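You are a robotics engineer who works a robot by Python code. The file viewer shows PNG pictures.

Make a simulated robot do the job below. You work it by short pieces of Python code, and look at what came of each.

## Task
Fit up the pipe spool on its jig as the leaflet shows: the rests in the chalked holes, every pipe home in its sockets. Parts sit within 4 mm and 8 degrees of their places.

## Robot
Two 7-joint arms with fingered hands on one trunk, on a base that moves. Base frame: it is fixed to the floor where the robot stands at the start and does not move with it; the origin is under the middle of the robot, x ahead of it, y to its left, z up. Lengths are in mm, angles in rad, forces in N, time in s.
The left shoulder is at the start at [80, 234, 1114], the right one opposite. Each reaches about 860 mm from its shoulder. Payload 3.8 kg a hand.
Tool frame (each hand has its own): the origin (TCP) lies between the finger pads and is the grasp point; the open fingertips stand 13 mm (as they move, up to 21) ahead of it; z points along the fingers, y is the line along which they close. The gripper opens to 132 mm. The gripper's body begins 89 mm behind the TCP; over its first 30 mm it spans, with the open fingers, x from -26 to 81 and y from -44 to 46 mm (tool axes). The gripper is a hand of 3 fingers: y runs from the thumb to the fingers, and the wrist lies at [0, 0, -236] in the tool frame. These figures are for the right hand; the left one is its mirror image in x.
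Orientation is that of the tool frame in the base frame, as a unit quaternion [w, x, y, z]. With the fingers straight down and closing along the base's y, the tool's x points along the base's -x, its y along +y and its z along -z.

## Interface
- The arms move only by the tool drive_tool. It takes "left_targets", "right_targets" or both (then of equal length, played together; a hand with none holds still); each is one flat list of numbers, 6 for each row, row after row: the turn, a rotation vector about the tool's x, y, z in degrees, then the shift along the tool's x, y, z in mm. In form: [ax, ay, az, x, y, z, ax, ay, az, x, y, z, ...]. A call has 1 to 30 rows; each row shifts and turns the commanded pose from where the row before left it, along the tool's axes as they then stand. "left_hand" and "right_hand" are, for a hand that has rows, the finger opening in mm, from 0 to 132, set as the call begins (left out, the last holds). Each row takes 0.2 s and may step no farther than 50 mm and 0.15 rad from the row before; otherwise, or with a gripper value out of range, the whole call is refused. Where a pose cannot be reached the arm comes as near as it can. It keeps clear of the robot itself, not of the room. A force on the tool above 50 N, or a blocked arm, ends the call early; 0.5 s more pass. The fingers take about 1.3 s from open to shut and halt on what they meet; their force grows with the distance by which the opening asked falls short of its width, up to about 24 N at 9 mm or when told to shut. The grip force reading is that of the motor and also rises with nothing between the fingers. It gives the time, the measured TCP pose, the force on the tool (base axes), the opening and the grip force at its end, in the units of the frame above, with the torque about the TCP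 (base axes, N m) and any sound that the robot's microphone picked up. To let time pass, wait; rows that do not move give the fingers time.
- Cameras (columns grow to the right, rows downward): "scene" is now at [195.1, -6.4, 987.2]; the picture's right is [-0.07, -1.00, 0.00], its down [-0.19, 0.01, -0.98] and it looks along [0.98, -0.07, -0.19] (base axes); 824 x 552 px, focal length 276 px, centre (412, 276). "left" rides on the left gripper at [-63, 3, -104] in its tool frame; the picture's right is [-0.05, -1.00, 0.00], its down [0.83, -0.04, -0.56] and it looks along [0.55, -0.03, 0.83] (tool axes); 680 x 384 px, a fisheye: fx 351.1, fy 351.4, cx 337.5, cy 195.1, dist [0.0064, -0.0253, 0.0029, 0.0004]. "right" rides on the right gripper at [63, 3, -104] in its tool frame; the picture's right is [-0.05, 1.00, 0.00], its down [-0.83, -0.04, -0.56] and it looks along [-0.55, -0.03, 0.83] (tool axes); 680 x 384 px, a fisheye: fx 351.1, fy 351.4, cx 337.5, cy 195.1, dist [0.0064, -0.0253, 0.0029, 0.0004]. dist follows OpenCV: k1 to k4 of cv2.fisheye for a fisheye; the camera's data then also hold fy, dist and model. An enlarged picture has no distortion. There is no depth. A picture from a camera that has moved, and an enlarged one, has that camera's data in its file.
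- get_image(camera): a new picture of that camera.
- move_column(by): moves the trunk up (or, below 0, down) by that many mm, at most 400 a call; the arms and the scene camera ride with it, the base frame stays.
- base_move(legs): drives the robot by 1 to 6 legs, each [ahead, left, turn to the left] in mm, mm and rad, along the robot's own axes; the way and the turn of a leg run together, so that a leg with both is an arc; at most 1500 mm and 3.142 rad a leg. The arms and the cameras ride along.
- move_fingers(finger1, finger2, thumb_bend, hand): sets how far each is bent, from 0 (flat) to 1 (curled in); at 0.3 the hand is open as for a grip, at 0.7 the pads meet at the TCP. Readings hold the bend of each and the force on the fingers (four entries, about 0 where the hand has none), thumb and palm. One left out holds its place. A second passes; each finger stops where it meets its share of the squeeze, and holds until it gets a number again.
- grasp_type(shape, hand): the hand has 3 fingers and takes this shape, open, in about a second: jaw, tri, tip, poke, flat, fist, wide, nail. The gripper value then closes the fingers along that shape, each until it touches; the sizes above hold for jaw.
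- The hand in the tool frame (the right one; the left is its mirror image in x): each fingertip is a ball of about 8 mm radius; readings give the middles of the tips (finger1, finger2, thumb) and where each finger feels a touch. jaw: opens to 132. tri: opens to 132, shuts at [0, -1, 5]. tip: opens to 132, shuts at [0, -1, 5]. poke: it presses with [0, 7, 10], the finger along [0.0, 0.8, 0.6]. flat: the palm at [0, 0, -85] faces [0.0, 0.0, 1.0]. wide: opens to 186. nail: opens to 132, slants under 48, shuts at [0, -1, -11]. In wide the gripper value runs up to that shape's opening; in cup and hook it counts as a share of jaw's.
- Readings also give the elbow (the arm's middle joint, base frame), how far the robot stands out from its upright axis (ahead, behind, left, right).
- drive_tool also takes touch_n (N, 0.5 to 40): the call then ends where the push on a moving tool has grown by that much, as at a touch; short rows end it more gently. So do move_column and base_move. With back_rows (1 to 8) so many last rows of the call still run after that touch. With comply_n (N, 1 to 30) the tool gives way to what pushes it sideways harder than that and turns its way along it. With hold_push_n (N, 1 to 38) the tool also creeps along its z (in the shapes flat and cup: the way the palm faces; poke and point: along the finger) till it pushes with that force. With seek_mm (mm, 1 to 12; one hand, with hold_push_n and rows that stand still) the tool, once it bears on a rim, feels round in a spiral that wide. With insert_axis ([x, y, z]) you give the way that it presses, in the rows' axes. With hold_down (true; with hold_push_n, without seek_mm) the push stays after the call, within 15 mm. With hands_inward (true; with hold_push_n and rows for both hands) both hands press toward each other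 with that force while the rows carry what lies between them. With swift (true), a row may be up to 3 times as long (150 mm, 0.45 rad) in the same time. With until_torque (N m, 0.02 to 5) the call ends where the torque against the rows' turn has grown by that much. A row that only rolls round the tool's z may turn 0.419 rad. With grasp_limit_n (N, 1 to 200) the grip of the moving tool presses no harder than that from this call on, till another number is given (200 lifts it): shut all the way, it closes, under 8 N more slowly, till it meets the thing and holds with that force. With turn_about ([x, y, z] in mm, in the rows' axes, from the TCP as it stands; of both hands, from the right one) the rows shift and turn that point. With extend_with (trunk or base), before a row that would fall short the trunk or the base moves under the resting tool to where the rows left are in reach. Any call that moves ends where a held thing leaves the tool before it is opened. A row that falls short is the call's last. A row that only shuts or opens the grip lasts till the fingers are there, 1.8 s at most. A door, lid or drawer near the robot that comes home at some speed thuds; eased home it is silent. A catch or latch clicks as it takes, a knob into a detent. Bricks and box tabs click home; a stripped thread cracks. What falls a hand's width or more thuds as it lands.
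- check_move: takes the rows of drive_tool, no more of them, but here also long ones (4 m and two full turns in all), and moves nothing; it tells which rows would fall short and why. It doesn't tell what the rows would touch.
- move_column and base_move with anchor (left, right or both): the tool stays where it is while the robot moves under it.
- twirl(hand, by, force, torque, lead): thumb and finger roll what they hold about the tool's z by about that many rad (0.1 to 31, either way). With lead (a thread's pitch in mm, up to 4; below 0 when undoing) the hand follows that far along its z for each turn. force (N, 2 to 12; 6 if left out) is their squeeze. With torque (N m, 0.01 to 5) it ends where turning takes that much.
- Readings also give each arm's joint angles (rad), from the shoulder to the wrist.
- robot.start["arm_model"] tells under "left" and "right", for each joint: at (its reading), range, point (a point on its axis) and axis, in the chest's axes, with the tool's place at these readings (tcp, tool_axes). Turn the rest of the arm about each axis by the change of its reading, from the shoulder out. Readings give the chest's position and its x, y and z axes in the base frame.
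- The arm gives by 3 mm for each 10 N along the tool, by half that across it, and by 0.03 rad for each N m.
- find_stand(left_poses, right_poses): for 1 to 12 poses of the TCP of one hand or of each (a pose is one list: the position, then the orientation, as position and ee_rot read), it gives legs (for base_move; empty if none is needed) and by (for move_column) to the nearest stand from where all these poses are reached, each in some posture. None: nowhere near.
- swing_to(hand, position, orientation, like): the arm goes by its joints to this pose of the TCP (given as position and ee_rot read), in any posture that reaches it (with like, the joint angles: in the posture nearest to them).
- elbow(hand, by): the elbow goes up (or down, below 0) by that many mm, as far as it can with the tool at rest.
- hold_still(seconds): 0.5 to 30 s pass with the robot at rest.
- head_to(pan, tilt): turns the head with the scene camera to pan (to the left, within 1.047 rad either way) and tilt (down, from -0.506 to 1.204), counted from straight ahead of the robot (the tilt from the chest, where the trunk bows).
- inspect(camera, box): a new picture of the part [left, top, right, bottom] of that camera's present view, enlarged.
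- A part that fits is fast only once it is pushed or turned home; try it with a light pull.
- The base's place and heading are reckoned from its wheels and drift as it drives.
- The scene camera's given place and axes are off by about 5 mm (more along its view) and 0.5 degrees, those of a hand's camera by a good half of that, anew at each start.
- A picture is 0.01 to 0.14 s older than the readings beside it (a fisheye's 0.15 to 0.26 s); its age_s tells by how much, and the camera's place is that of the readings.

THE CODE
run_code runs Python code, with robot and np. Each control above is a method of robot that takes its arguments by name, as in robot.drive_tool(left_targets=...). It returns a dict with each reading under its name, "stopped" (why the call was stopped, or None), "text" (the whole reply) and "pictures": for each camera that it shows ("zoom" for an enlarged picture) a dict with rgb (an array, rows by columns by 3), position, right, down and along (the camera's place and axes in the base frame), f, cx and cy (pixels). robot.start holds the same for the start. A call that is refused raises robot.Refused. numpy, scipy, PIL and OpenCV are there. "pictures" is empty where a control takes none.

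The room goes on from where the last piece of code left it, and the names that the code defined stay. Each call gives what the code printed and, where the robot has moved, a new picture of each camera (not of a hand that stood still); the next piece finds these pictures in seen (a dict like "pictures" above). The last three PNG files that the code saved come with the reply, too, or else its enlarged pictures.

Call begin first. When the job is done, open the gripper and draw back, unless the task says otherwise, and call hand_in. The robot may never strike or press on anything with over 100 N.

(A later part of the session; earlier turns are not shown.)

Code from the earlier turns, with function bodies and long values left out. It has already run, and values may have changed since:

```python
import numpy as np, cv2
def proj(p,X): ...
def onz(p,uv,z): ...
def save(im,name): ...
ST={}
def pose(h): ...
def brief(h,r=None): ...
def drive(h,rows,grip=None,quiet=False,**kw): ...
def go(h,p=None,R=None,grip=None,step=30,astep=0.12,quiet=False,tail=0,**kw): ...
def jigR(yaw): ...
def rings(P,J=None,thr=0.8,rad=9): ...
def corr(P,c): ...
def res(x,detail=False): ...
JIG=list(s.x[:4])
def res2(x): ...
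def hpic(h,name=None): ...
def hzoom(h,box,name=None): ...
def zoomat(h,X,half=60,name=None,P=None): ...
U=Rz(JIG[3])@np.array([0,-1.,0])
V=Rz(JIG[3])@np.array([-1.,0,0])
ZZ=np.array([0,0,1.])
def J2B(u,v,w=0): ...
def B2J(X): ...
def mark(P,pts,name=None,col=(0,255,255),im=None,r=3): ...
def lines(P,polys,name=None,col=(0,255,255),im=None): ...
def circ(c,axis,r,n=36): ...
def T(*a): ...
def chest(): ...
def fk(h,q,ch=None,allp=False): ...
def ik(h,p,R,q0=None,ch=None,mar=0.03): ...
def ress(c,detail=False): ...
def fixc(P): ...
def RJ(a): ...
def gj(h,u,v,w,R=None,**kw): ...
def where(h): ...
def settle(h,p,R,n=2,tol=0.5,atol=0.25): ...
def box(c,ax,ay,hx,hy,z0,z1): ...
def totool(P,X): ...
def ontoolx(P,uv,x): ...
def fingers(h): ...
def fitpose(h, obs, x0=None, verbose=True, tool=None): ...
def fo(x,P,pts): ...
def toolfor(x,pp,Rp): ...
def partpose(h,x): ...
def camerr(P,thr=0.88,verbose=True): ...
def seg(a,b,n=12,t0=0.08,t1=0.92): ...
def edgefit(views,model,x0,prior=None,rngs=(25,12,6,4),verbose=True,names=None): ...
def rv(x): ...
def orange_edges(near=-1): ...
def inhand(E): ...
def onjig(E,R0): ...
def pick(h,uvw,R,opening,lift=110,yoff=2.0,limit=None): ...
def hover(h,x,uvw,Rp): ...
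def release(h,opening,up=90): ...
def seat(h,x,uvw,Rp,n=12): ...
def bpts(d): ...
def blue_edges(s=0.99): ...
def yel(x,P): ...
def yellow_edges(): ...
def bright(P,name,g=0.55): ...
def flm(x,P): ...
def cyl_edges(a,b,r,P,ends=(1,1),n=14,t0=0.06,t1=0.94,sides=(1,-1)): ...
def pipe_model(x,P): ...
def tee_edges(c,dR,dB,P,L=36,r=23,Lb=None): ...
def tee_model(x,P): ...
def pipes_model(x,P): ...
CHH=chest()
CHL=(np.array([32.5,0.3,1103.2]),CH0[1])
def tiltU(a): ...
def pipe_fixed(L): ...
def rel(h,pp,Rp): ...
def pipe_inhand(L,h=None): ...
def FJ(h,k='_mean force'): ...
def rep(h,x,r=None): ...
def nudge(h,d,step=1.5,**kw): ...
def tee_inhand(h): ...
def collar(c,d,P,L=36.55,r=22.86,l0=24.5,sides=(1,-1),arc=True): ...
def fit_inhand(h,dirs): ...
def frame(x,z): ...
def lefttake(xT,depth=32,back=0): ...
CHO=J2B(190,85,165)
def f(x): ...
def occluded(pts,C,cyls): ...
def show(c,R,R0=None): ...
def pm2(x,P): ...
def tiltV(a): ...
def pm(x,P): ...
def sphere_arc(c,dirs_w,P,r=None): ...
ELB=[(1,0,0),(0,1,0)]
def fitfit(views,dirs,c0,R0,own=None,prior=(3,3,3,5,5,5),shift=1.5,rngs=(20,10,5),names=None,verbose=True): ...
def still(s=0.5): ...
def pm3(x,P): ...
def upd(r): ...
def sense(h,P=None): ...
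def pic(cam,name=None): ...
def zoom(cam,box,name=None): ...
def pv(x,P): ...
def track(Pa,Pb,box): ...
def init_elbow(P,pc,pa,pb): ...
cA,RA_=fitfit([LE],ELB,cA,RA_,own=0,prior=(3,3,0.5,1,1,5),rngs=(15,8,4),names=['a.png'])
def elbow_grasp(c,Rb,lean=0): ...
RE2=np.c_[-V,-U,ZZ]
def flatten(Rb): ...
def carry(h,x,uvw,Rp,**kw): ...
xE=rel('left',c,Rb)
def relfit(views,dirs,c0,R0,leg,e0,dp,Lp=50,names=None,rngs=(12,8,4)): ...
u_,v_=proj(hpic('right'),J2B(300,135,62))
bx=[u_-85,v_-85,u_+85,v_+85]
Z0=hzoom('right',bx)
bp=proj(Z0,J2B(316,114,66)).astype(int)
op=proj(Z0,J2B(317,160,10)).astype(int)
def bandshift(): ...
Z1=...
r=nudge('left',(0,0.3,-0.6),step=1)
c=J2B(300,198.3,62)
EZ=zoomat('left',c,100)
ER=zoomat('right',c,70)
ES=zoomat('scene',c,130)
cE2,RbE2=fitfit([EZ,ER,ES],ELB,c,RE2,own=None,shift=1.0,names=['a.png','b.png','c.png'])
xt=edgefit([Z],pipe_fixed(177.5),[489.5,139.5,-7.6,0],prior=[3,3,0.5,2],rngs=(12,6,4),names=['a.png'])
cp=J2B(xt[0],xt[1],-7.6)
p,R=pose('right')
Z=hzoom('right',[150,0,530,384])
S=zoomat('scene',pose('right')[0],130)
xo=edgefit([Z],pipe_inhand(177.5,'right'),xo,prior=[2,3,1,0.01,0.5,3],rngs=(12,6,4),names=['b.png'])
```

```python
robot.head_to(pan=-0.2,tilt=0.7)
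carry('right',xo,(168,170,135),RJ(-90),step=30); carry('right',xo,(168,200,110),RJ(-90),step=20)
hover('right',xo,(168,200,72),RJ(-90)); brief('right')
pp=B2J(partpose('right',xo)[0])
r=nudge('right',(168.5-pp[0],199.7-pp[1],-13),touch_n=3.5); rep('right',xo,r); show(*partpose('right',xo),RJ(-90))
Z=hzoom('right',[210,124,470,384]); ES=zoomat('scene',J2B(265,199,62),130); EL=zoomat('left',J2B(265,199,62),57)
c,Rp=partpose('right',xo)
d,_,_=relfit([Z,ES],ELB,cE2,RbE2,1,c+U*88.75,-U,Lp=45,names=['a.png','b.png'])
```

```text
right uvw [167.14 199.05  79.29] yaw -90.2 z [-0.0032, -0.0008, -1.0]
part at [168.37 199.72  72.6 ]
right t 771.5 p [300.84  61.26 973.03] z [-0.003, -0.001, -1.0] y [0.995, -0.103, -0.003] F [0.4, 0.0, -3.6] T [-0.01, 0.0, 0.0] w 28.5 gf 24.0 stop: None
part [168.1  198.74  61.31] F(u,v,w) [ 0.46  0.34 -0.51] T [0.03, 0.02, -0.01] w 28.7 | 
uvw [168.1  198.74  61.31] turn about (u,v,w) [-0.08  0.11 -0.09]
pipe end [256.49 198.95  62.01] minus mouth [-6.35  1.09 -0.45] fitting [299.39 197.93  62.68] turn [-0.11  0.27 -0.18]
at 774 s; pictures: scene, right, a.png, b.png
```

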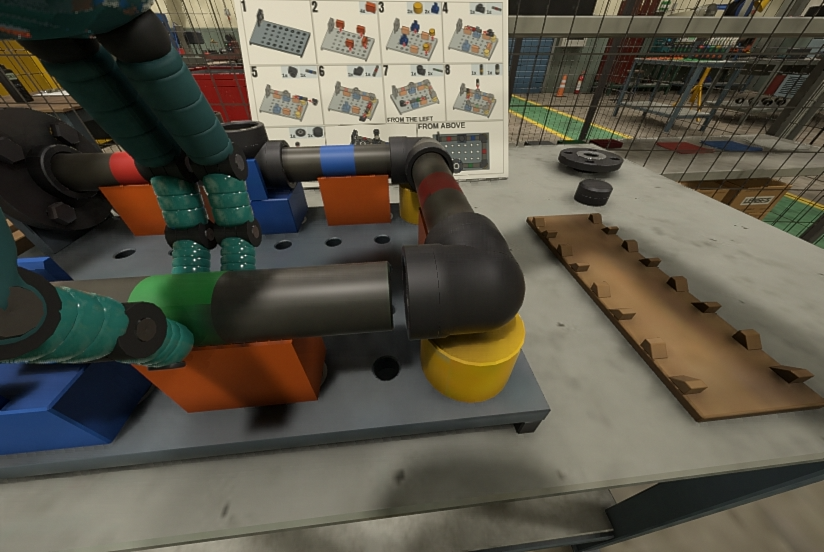

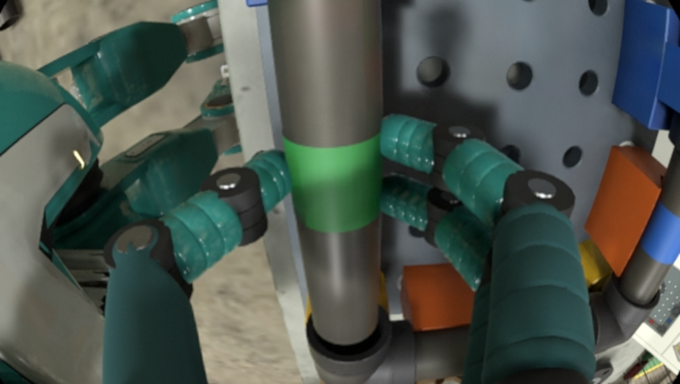

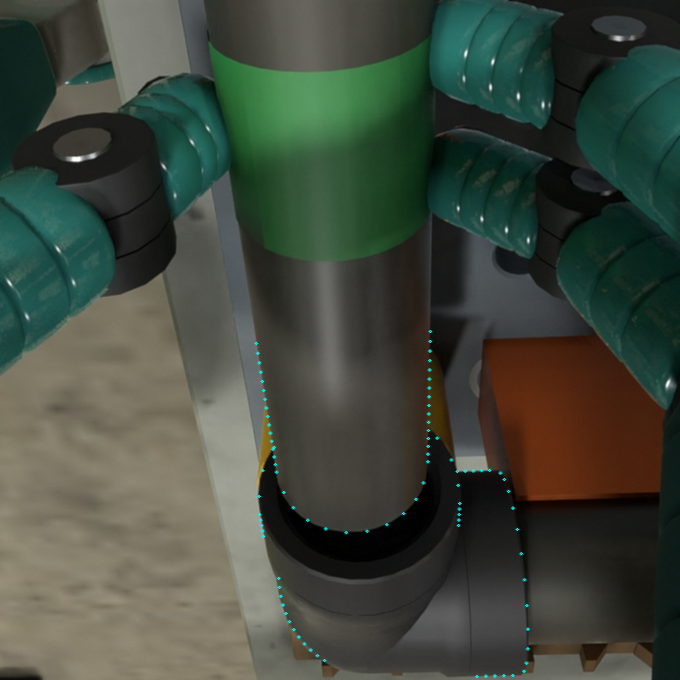

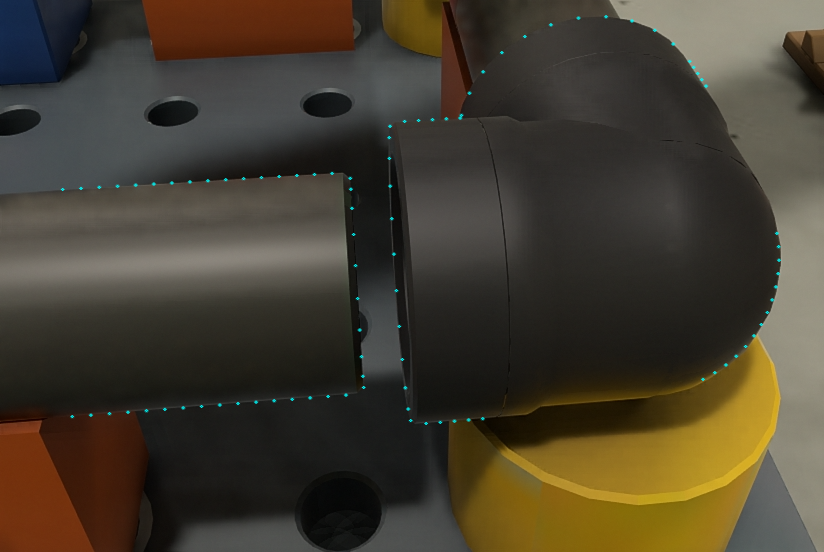

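```python
u_,v_=proj(hpic('scene'),J2B(280,199,50)); bx=[u_-130,v_-87,u_+130,v_+87]; Z0=hzoom('scene',bx)
ep=proj(Z0,J2B(318,199,68)).astype(int); hp_=proj(Z0,J2B(250,200,0)).astype(int); print(ep,hp_)
def eshift():
    Z1=hzoom('scene',bx); return track(Z0,Z1,(ep[0]-60,ep[1]-90,ep[0]+50,ep[1]+50))-track(Z0,Z1,(hp_[0]-55,hp_[1]-45,hp_[0]+55,min(hp_[1]+45,525))),Z1
r=nudge('right',(4,-0.8,0.7),step=1); rep('right',xo,r)
for du in (3,3,3,2,1.5,1.5,1.2,1.2,1.2):
    r=nudge('right',(du,0,0),step=1,touch_n=5); rep('right',xo,r); d,Z1=eshift(); print('    elbow px',d)
    if r['stopped'] or FJ('right')[0]<-2.0 or d[0]>=3: break
save(Z1['rgb'],'a.png')
```

```text
[664 176] [246 466]
part [173.03 199.58  61.27] F(u,v,w) [-0.69 -0.34  0.53] T [-0.02, -0.02, -0.01] w 28.7 | 
part [175.48 199.45  61.12] F(u,v,w) [-1.85  1.37  0.23] T [0.01, -0.03, 0.0] w 28.8 | 
    elbow px [0 1]
part [177.5  199.23  60.62] F(u,v,w) [-2.39  0.12 -0.16] T [0.0, 0.01, 0.02] w 28.5 | 
    elbow px [2 0]
at 779 s; pictures: scene, right, a.png
```

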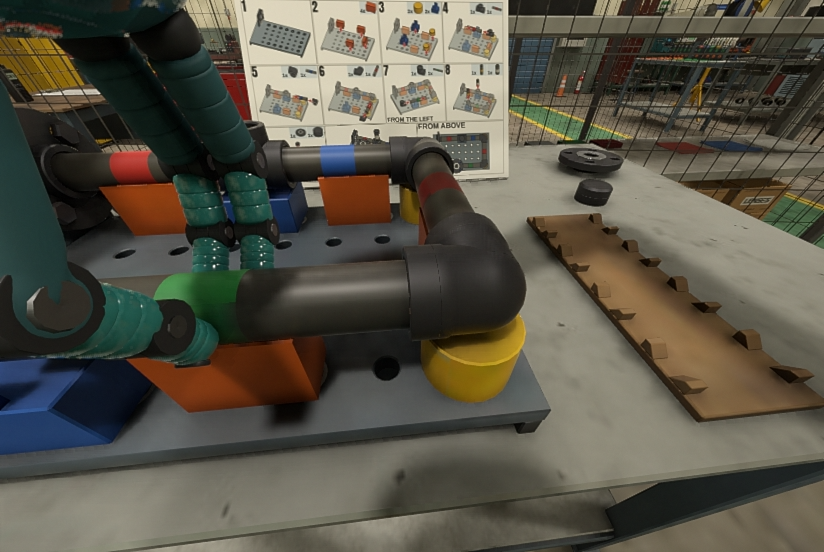

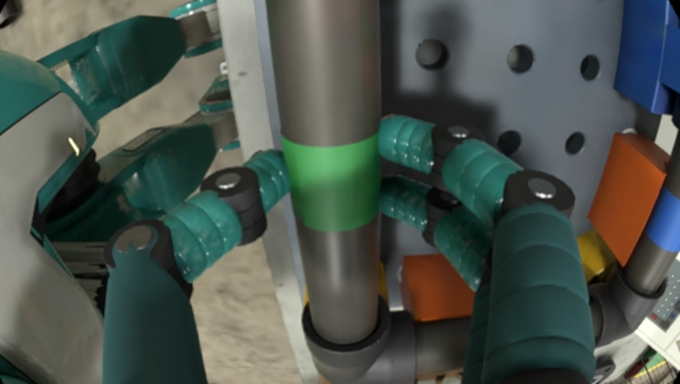

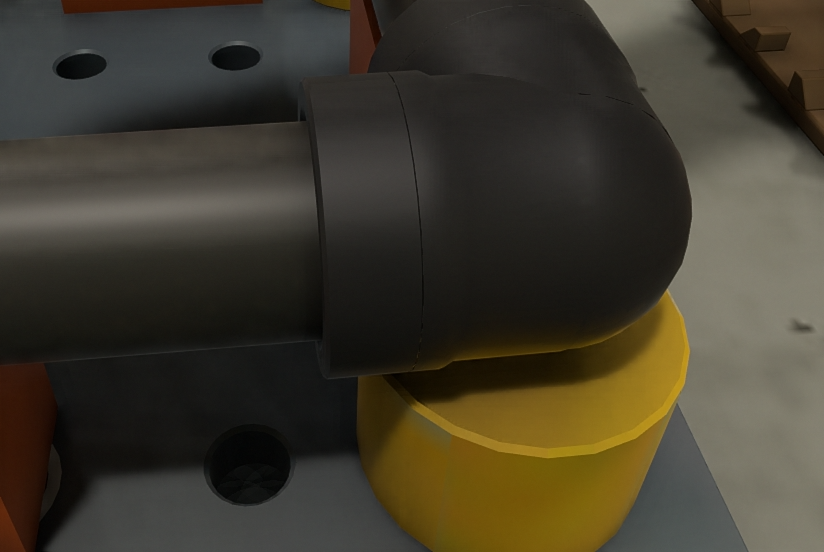

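```python
r=nudge('right',(0,-0.3,1.0),step=1); rep('right',xo,r)
for du in (2.5,2.5,2,1.5,1.2,1.2,1.2):
    r=nudge('right',(du,0,0),step=1,touch_n=5); rep('right',xo,r); d,Z1=eshift(); print('    elbow px',d)
    if r['stopped'] or FJ('right')[0]<-3.0 or d[0]>=6: break
save(Z1['rgb'],'a.png')
```

```text
part [177.44 199.19  60.84] F(u,v,w) [-0.76  0.29 -2.37] T [-0.01, -0.02, 0.01] w 28.5 | 
part [181.08 199.19  61.52] F(u,v,w) [-0.02  0.68 -3.41] T [-0.03, -0.04, -0.01] w 28.5 | 
    elbow px [2 0]
part [182.71 199.01  61.78] F(u,v,w) [-0.43 -0.02 -3.46] T [0.02, -0.04, -0.01] w 28.5 | 
    elbow px [3 1]
part [184.47 199.    61.48] F(u,v,w) [-0.74  0.1  -2.85] T [0.04, -0.02, 0.04] w 28.3 | 
    elbow px [3 1]
part [186.3  199.32  61.82] F(u,v,w) [-0.71  0.3  -2.44] T [0.03, -0.03, 0.01] w 28.3 | 
    elbow px [3 1]
part [187.43 199.74  62.02] F(u,v,w) [-0.52 -0.14 -3.07] T [0.0, -0.01, 0.04] w 28.3 | 
    elbow px [3 1]
part [188.61 199.17  61.84] F(u,v,w) [-0.56 -0.26 -2.99] T [0.02, 0.02, 0.02] w 28.3 | 
    elbow px [3 1]
part [189.21 199.59  61.62] F(u,v,w) [-2.4  -0.37 -0.79] T [-0.03, 0.01, -0.01] w 28.3 | 
    elbow px [5 1]
at 788 s; pictures: scene, right, a.png
```

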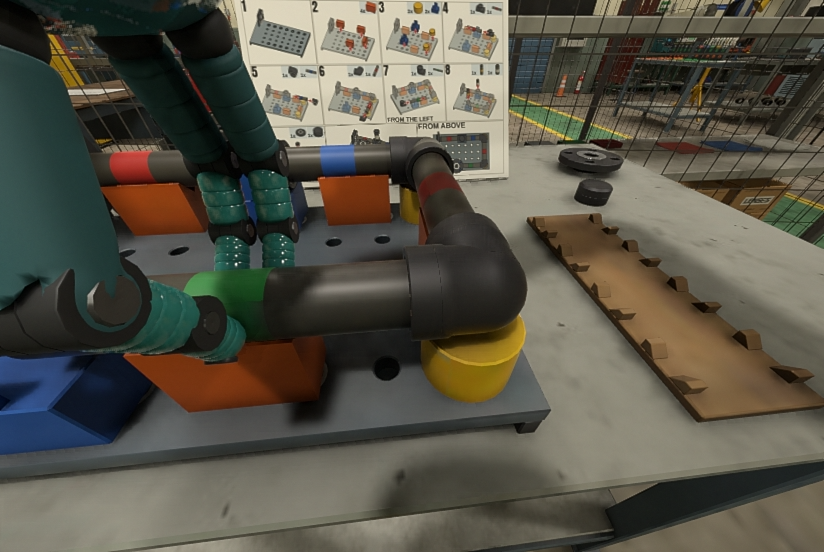

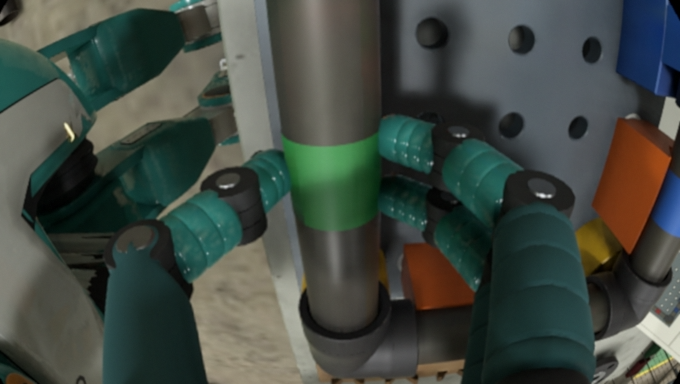

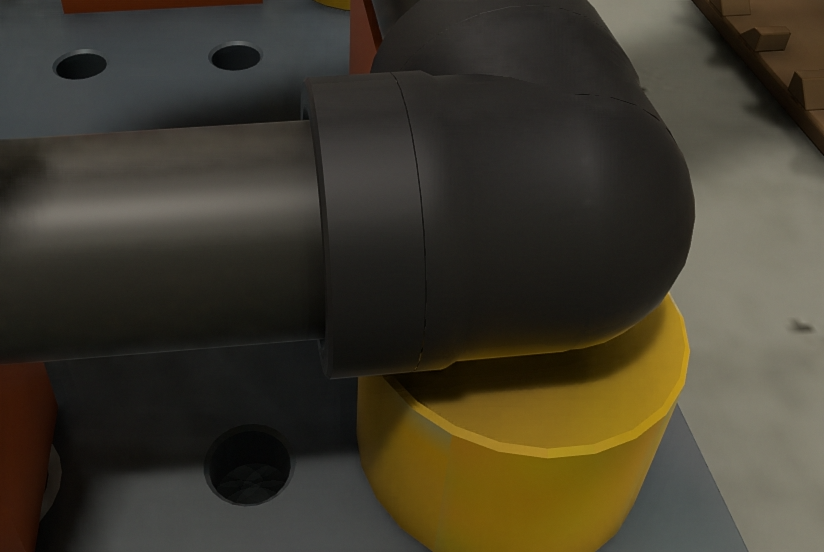

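```python
print(where('right') if True else '')
r=drive('right',[[0]*6]*3,grip=48)
print(where('right'))
nudge('right',(0,0,30),step=10)
nudge('right',(0,0,80),step=30)
print(where('right'))
```

```text
right uvw [187.98 198.93  68.32] yaw -90.08 z [-0.0012, -0.0007, -1.0]
None
right t 789.8 p [299.   39.2 960.5] z [-0.0, -0.003, -1.0] y [0.995, -0.102, 0.0] F [1.2, 0.1, 0.5] T [0.0, 0.02, 0.0] w 48.7 gf 0.0 stop: None
right uvw [189.27 198.67  66.76] yaw -90.11 z [-0.0001, -0.0028, -1.0]
None
right uvw [188.25 198.48 177.76] yaw -90.11 z [-0.0001, -0.0028, -1.0]
None
at 792 s; pictures: scene, right
```

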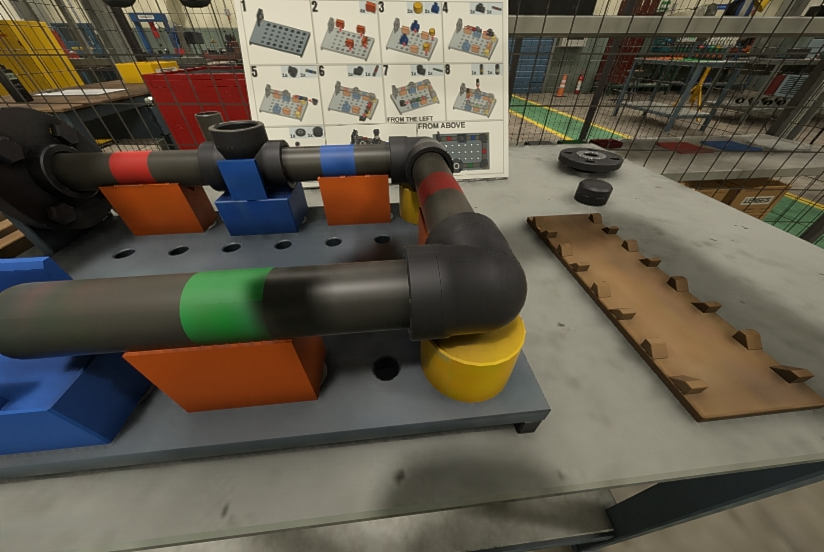

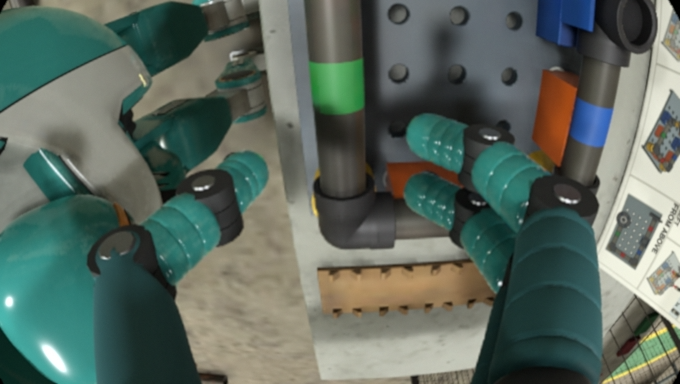

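```python
print(B2J(cA), np.c_[U,V,ZZ].T@RA_)
print(ST['chest position'],ST['chest axes'],ST['trunk travel left (down, up)'])
print(CHL,CHH)
for lean in [0,5,8,12,16]:
    p,R=elbow_grasp(cA,RA_,lean)
    print(lean,B2J(p),np.c_[U,V,ZZ].T@R[:,0],np.c_[U,V,ZZ].T@R[:,2],'cam',B2J(p+R@np.array([-63,3,-104])))
    for q0 in [None,[0,0,0,0,0,0,2.5]]:
        try: print('   ',ik('left',p,R,q0=q0,ch=CHL))
        except Exception as e: print(e)
print(ST['left_joint angles'],robot.start['arm_model']['left']['range'] if 'range' in robot.start['arm_model']['left'] else robot.start['arm_model']['left'])
```

```text
[ -84.25 -116.53   -9.27] [[-1.   -0.01 -0.02]
 [-0.01  1.    0.01]
 [-0.02 -0.01  1.  ]]
[-15.7, 0.7, 1181.5] [[0.9907, 0.0, -0.1362], [0.0, 1.0, 0.0], [0.1362, 0.0, 0.9907]] [-479.0, 3.0]
(array([  32.5,    0.3, 1103.2]), array([[ 0.91,  0.  ,  0.4 ],
       [ 0.  ,  1.  ,  0.  ],
       [-0.4 ,  0.  ,  0.91]])) (array([ -16.1,    0.2, 1181. ]), array([[ 0.99,  0.  ,  0.14],
       [ 0.  ,  1.  ,  0.  ],
       [-0.14,  0.  ,  0.99]]))
0 [ -90.03 -110.85   -4.86] [-0.7  -0.71 -0.  ] [ 0.02 -0.01 -1.  ] cam [-45.63 -66.51  99.34]
    (array([ 1.92,  1.06, -1.47,  1.13, -1.38,  1.46,  2.72]), 0.006402706871509304)
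    (array([ 1.9 , -0.01,  1.44,  1.13,  1.92,  1.81,  1.6 ]), 0.01016779112494967)
5 [ -90.32 -111.14   -4.87] [-0.7  -0.71 -0.09] [ 0.08  0.05 -1.  ] cam [-52.53 -73.35 104.39]
    (array([ 1.92,  1.02, -1.49,  0.99, -1.28,  1.51,  2.62]), 0.0057562807461980815)
    (array([1.94, 0.07, 1.54, 0.99, 1.86, 1.83, 1.63]), 0.010045699438379192)
8 [ -90.48 -111.31   -4.9 ] [-0.69 -0.71 -0.14] [ 0.12  0.08 -0.99] cam [-56.8  -77.61 107.01]
    (array([ 1.92,  0.98, -1.5 ,  0.9 , -1.23,  1.55,  2.57]), 0.00568849758473608)
    (array([1.97, 0.12, 1.6 , 0.9 , 1.82, 1.84, 1.66]), 0.010017338030570453)
12 [ -90.7  -111.53   -4.96] [-0.68 -0.7  -0.21] [ 0.16  0.13 -0.98] cam [-62.63 -83.43 110.  ]
    (array([ 1.91,  0.92, -1.49,  0.75, -1.19,  1.62,  2.48]), 0.006670872942196917)
    (array([1.98, 0.2 , 1.68, 0.75, 1.77, 1.85, 1.72]), 0.010100100108967154)
16 [ -90.92 -111.76   -5.04] [-0.67 -0.69 -0.28] [ 0.21  0.18 -0.96] cam [-68.57 -89.4  112.41]
    (array([ 1.9 ,  0.84, -1.46,  0.55, -1.17,  1.7 ,  2.38]), 0.011714640096221718)
    (array([1.98, 0.31, 1.75, 0.55, 1.75, 1.87, 1.81]), 0.010796015495073261)
[1.787, 1.438, -1.344, 1.85, -1.241, 1.639, 0.703] [[-1.15192, 2.96706], [-0.40143, 2.56563], [-2.56563, 2.56563], [0.03491, 2.51327], [-2.86234, 2.86234], [-2.00713, 2.00713], [-3.00197, 3.00197]]
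at 792 s; pictures: none, as the robot has not moved
```

```python
gj('right',260,130,250,RJ(-90),quiet=True)
gj('right',380,90,270,RJ(0),quiet=True); where('right')
gj('left',-90,40,280,RJ(90),quiet=True); where('left')
r=upd(robot.move_column(by=-70)); print(ST['chest position'],ST['chest axes'])
where('left'); where('right')
gj('left',-95,-20,200,RJ(170),quiet=True); where('left'); print(ST['left_joint angles'])
pA,RAg=elbow_grasp(cA,RA_,11)
go('left',J2B(-105,-70,170),RAg,grip=68,quiet=True); where('left'); print(ST['left_joint angles'])
```

```text
right uvw [378.66  87.91 268.76] yaw 0.12 z [0.0061, 0.0017, -1.0]
left uvw [-90.99  38.86 279.06] yaw 90.14 z [-0.0044, -0.004, -1.0]
[30.1, -0.4, 1109.8] [[0.9231, 0.0, -0.3846], [0.0, 1.0, 0.0], [0.3846, 0.0, 0.9231]]
left uvw [-90.3   40.7  210.26] yaw 90.3 z [0.0028, -0.0001, -1.0]
right uvw [380.44  90.64 199.86] yaw 0.0 z [0.0019, -0.0021, -1.0]
left uvw [-95.67 -21.77 199.26] yaw 169.99 z [-0.0065, -0.0031, -1.0]
[2.112, 1.272, -1.264, 1.365, -1.306, 1.881, 1.913]
left uvw [-103.77  -69.5   169.06] yaw -135.54 z [-0.1396, -0.1375, -0.9806]
[2.117, 1.073, -1.391, 0.873, -1.21, 1.902, 2.581]
at 804 s; pictures: scene, right, left
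```

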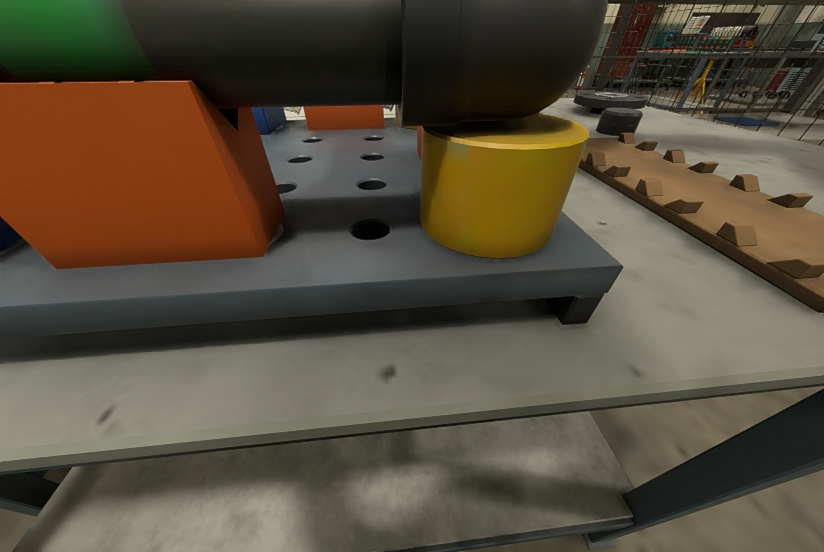

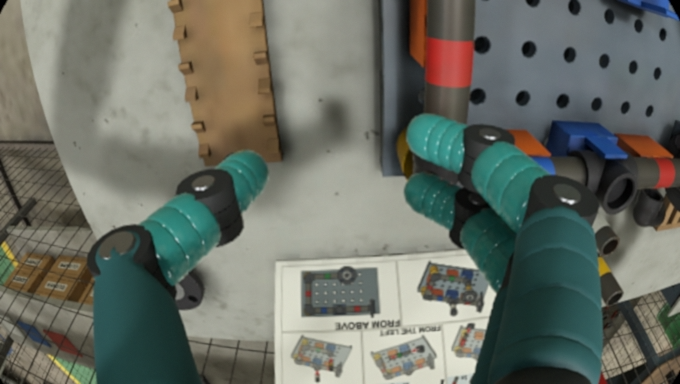

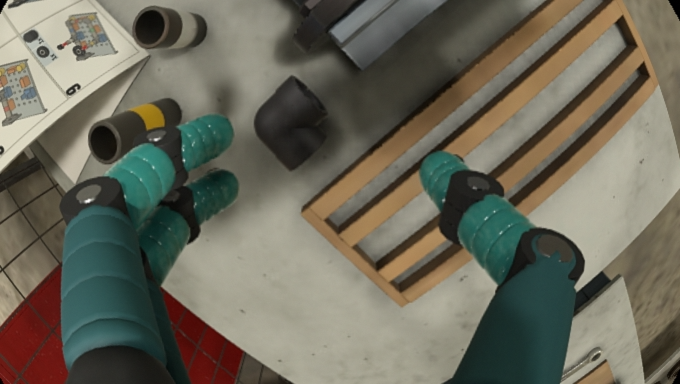

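```python
print('scene cam',seen['scene']['position'])
upd(robot.head_to(pan=0.3,tilt=0.0))
still(0.5)
Z1=zoomat('left',cA,70,'a1.png')
P1=hpic('left')
for px in [(303,209),(403,305),(560,5),(330,217)]:
    print(px,[np.round(B2J(onz(P1,px,JIG[2]+w)),0) for w in (-32,-15,0)])
gj('left',-88,-100,110,RAg,quiet=True); still(0.5)
Z2=zoomat('left',cA,90,'a2.png')
P2=hpic('left')
c,Rb=fitfit([Z1,Z2],ELB,cA,RA_,names=['a1.png','a2.png']); show(c,Rb,RA_)
print(hpic('scene')['position'])
```

```text
scene cam [186.1 -17.4 952. ]
(303, 209) [array([-162., -167.,  -32.]), array([-158., -160.,  -15.]), array([-154., -154.,    0.])]
(403, 305) [array([-331., -169.,  -32.]), array([-317., -162.,  -15.]), array([-305., -156.,    0.])]
(560, 5) [array([-172.,  171.,  -32.]), array([-167.,  160.,  -15.]), array([-163.,  150.,    0.])]
(330, 217) [array([-187., -153.,  -32.]), array([-181., -147.,  -15.]), array([-176., -141.,    0.])]
fit [ 0.09  0.78  0.36  0.11  1.41 -0.36 -0.23  0.28  0.29  0.25 -0.09 -0.2 ] n 128 med 0.38 in2px 0.92
uvw [ -85.04 -116.54   -8.91] turn about (u,v,w) [-1.42  0.03 -0.36]
[ 190.42   27.17 1020.97]
at 808 s; pictures: scene, left, a1.png, a2.png
```

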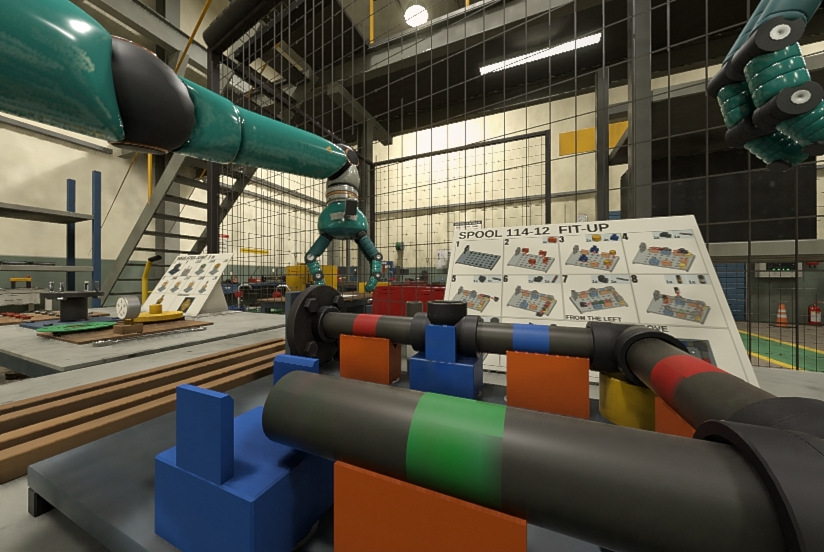

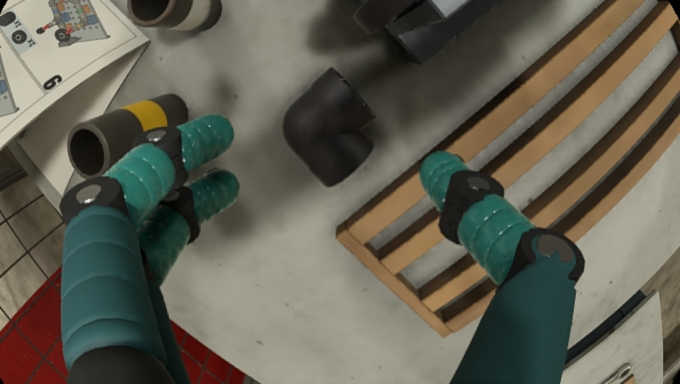

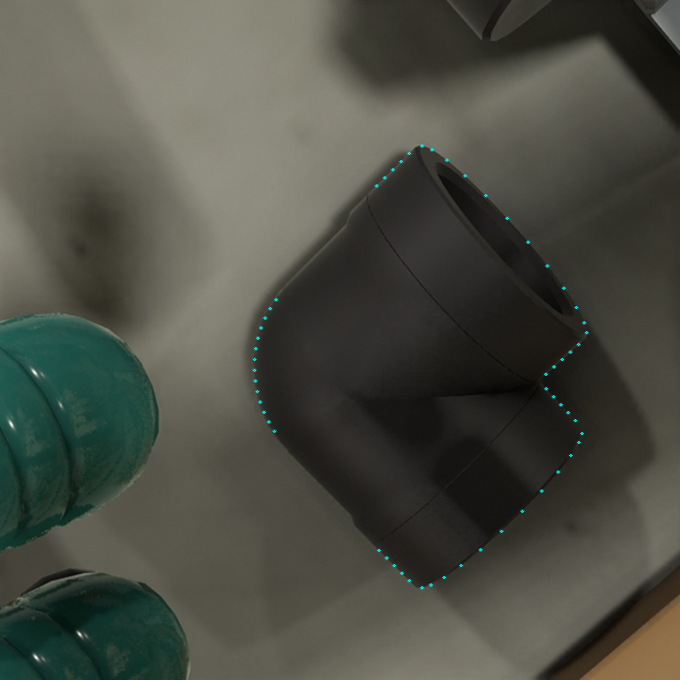

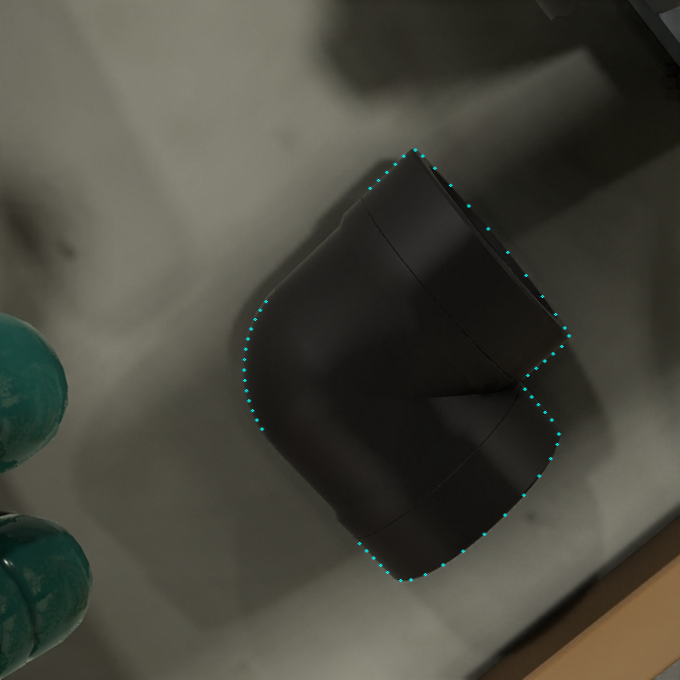

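```python
cA=c.copy(); cA[2]=JIG[2]-9.6; RA_=flatten(Rb)
pA,RAg=elbow_grasp(cA,RA_,10)
r=go('left',pA+[0,0,50],RAg,grip=68,touch_n=6,step=15,quiet=True); print(r['stopped']); still(0.5); where('left')
r=go('left',pA,RAg,touch_n=6,step=10,quiet=True); print(r['stopped']); still(0.5); where('left'); print(B2J(pA), FJ('left'))
print(ST['left_joint angles'])
```

```text
None
left uvw [ -91.78 -111.66   45.55] yaw -135.56 z [-0.1338, -0.1169, -0.9841]
None
left uvw [ -90.73 -112.81   -4.68] yaw -136.0 z [-0.1305, -0.1063, -0.9857]
[ -91.33 -111.54   -5.07] [-0.11  0.52 -0.04]
[1.859, 0.906, -1.428, 0.775, -1.283, 1.607, 2.506]
at 815 s; pictures: scene, left
```

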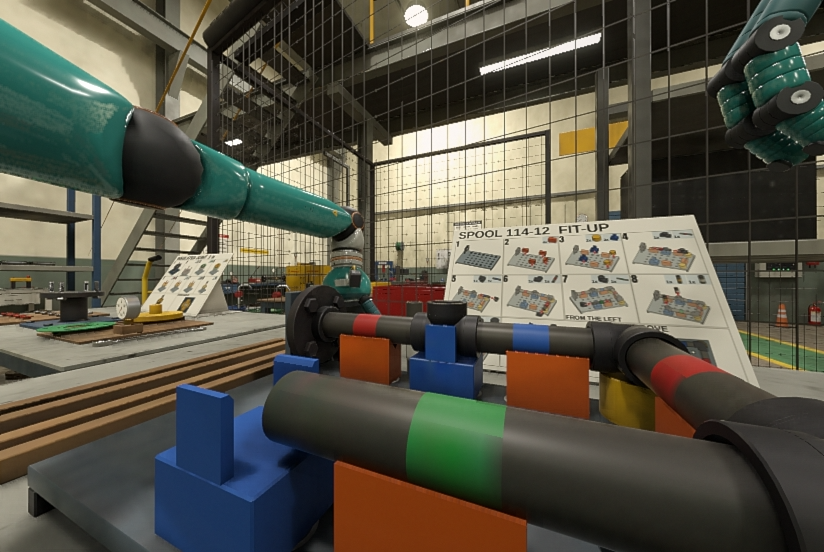

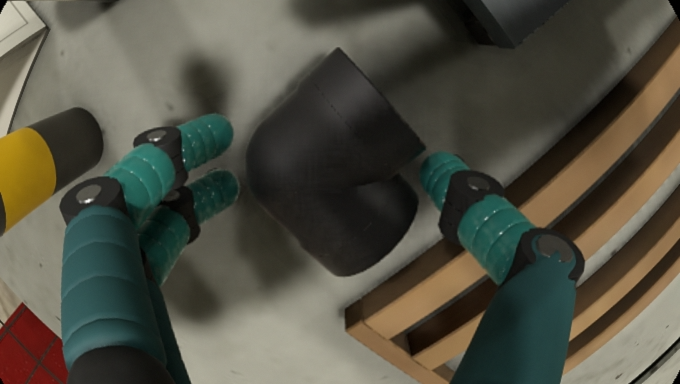

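```python
drive('left',[[0]*6]*2,grip=0); fingers('left')
p,R=pose('left'); go('left',p+[0,0,30],R,step=10,quiet=True); still(0.5); print(ST['left_grip_width'],FJ('left'))
go('left',p+[0,0,110],R,step=20,quiet=True)
gj('left',-92,-95,175,R,step=20,quiet=True); still(0.5); where('left'); print(ST['left_grip_width'],FJ('left'))
p1,R1=pose('left')
c0=p1+R1@(RAg.T@(cA-pA)); Rb0=R1@RAg.T@RA_
Z=zoomat('left',c0,110,'a1.png')
c,Rb=fitfit([Z],ELB,c0,Rb0,own=0,names=['a1.png']); show(c,Rb,Rb0)
xl=rel('left',c,Rb); print(xl)
```

```text
left t 816.6 p [635.9 287.4 887.2] z [-0.132, -0.105, -0.986] y [0.618, -0.786, 0.001] F [-0.7, 0.9, 0.0] T [0.01, -0.01, 0.02] w 48.6 gf 24.3 stop: None
  bend [0.55, 0.56, 0.55] ff [11.6, 9.9, 0.0, 0.0, 21.4, 0.1] tips [[-11.5, 32.1, 5.3], [12.2, 30.6, 4.5], [0.9, -33.3, 4.2]]
47.7 [ 0.36 -0.01 -4.55]
left uvw [-92.1 -94.2 174.6] yaw -136.13 z [-0.1412, -0.1053, -0.9844]
47.9 [ 0.08 -0.03 -4.33]
fit [-0.41  0.05  0.91 -3.81 -0.72 -2.03  0.    0.    0.  ] n 63 med 0.56 in2px 0.79
uvw [-85.8  -98.73 170.94] turn about (u,v,w) [ 1.1   3.72 -2.03]
[ -0.45   7.7    3.76 161.7  -63.14  -9.64]
at 821 s; pictures: scene, left, a1.png
```

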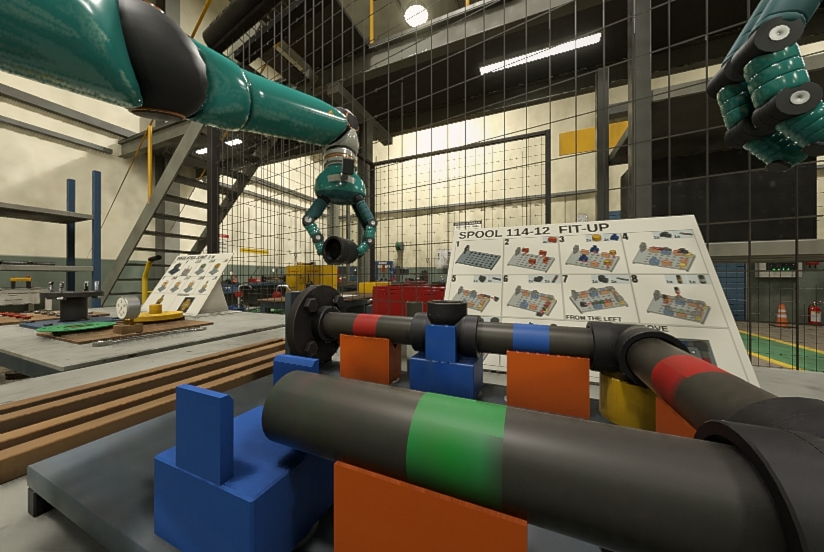

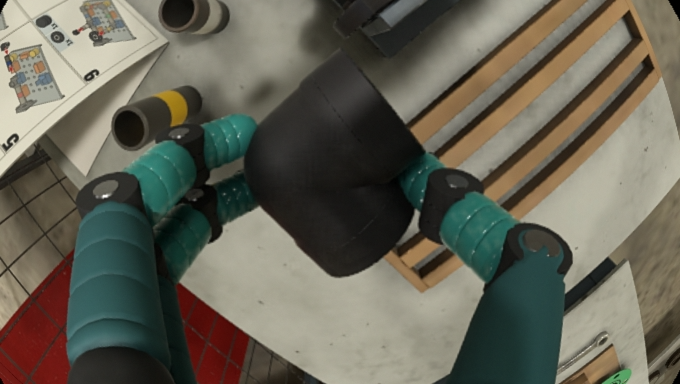

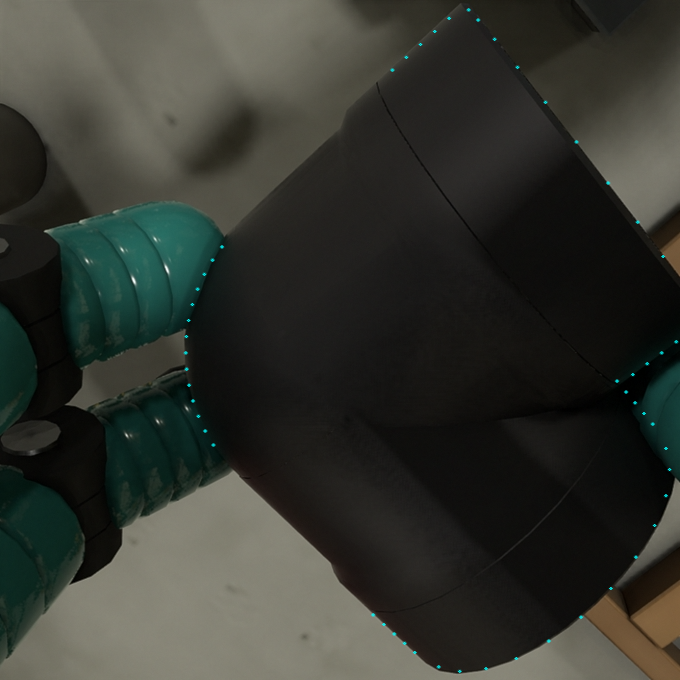

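```python
go('left',J2B(-80,0,175),RJ(140),quiet=True); where('left')
r=upd(robot.move_column(by=70)); print(r['stopped'],ST['chest position'])
upd(robot.head_to(pan=0.0,tilt=0.3))
print('CHO',CHO)
def ho(a):
    a=np.radians(a); L=U*np.cos(a)+ZZ*np.sin(a); n=np.cross(L,-V); return np.c_[L,-V,n]
CH2=np.array([190,85,175.])
for a in (35,45,55):
    Rh=ho(a); pl,Rl=toolfor(xl,J2B(*CH2),Rh)
    z=-Rh[:,0]; y=Rh[:,2]; Rr=np.c_[np.cross(y,z),y,z]; pr=J2B(*CH2)+Rh[:,0]*31
    print(a,B2J(pl),ik('left',pl,Rl,q0=[1.5,1,-1.3,1.8,-1.2,1.2,0],ch=CHH),B2J(pr),ik('right',pr,Rr,ch=CHH), np.c_[U,V,ZZ].T@Rr[:,0])
print(ik('right',J2B(57,200,93),RJ(-90),ch=CHH),ik('right',J2B(57,200,160),RJ(-90),ch=CHH))
print(ST['left_grip_width'])
```

```text
left uvw [-78.97  -0.63 175.16] yaw 139.94 z [0.0048, -0.0042, -1.0]
None [-11.7, 0.5, 1181.3]
CHO [ 412.03   27.13 1058.74]
35 [192.4   80.19 181.69] (array([ 1.66,  1.08, -1.2 ,  1.99, -1.28,  1.06,  0.46]), 0.002959816475650866) [215.39  85.   192.78] (array([ 1.04,  0.85, -0.52,  2.05,  1.64, -1.15, -0.26]), 0.004304734430278568) [-0.  1.  0.]
45 [191.2   80.19 182.  ] (array([ 1.55,  1.15, -1.15,  2.02, -1.21,  0.91,  0.35]), 0.002852981650347891) [211.92  85.   196.92] (array([ 1.21,  0.85, -0.62,  2.01,  1.64, -1.28, -0.16]), 0.003393116951882704) [-0.  1.  0.]
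55 [189.96  80.19 182.11] (array([ 1.41,  1.2 , -1.09,  2.03, -1.1 ,  0.77,  0.2 ]), 0.002589498687147707) [207.78  85.   200.39] (array([ 1.37,  0.81, -0.71,  1.94,  1.65, -1.41, -0.09]), 0.0024085489582295412) [ 0.  1. -0.]
(array([ 1.72,  0.08, -1.13,  1.49,  1.5 , -1.71,  1.84]), 0.006736645536425268) (array([ 1.91,  0.14, -1.13,  1.45,  1.69, -1.7 ,  1.83]), 0.006404559864565756)
47.2
at 827 s; pictures: scene, right, left
```

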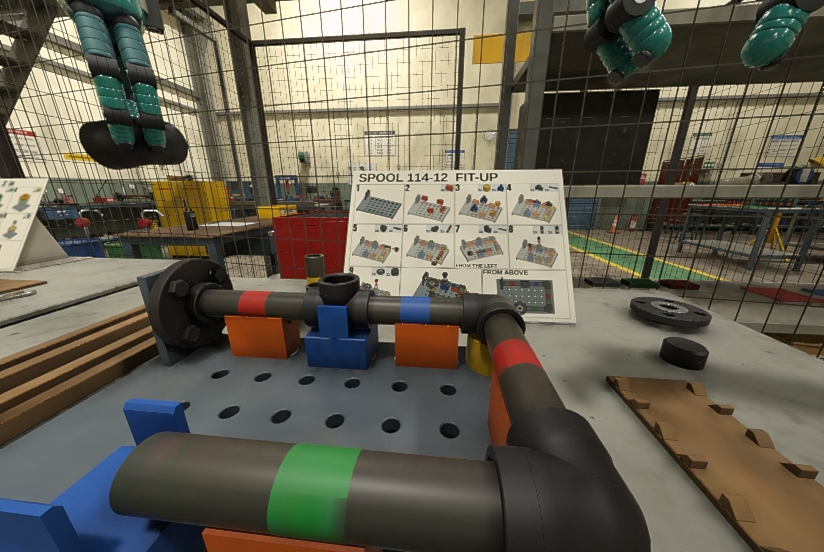

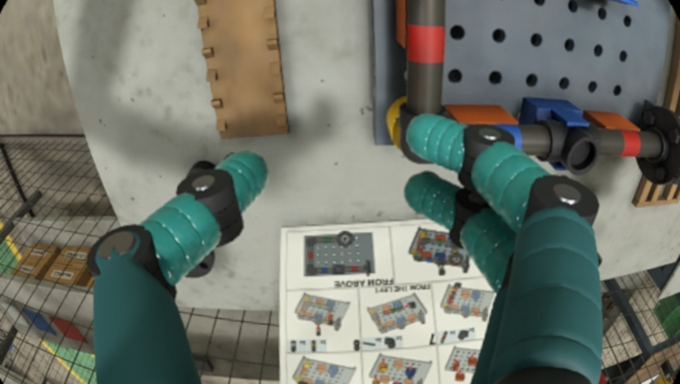

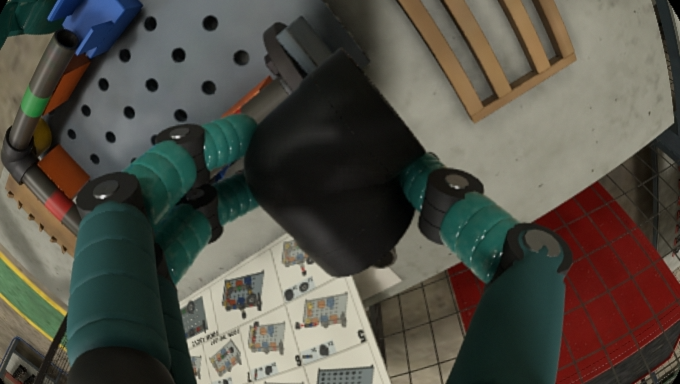

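```python
Rh=ho(52); cH=J2B(*CH2)
pl,Rl=toolfor(xl,cH,Rh)
gj('left',20,70,230,RJ(60),quiet=True)
go('left',pl,Rl,quiet=True); where('left')
z=-Rh[:,0]; y=Rh[:,2]; Rr=np.c_[np.cross(y,z),y,z]; pr=cH+Rh[:,0]*31
go('right',pr+Rh[:,0]*70,Rr,grip=68,quiet=True); still(0.5); where('right'); where('left')
c0,Rb0=partpose('left',xl); print(B2J(c0))
Zr=zoomat('right',c0,100,'a1.png'); Zs=zoomat('scene',c0,70,'a2.png'); Zl=zoomat('left',c0,120,'a3.png')
c,Rb=fitfit([Zr,Zs,Zl],ELB,c0,Rb0,own=0,names=['a1.png','a2.png','a3.png']); show(c,Rb,Rb0)
```

```text
left uvw [190.94  80.11 183.26] yaw 63.24 z [0.0702, -0.7493, -0.6585]
right uvw [252.05  84.21 254.89] yaw -0.07 z [0.0582, 0.6147, -0.7866]
left uvw [190.48  80.33 183.64] yaw 63.24 z [0.0663, -0.7494, -0.6588]
[190.16  85.14 176.55]
fit [ 0.37 -0.32  0.39 -1.96 -1.03  0.62  0.    0.    0.   -0.45  0.37 -1.91  0.18  0.84 -0.98] n 155 med 0.78 in2px 0.77
uvw [190.44  84.74 176.94] turn about (u,v,w) [1.22 1.84 0.62]
at 834 s; pictures: scene, right, left, a1.png, a2.png, a3.png
```

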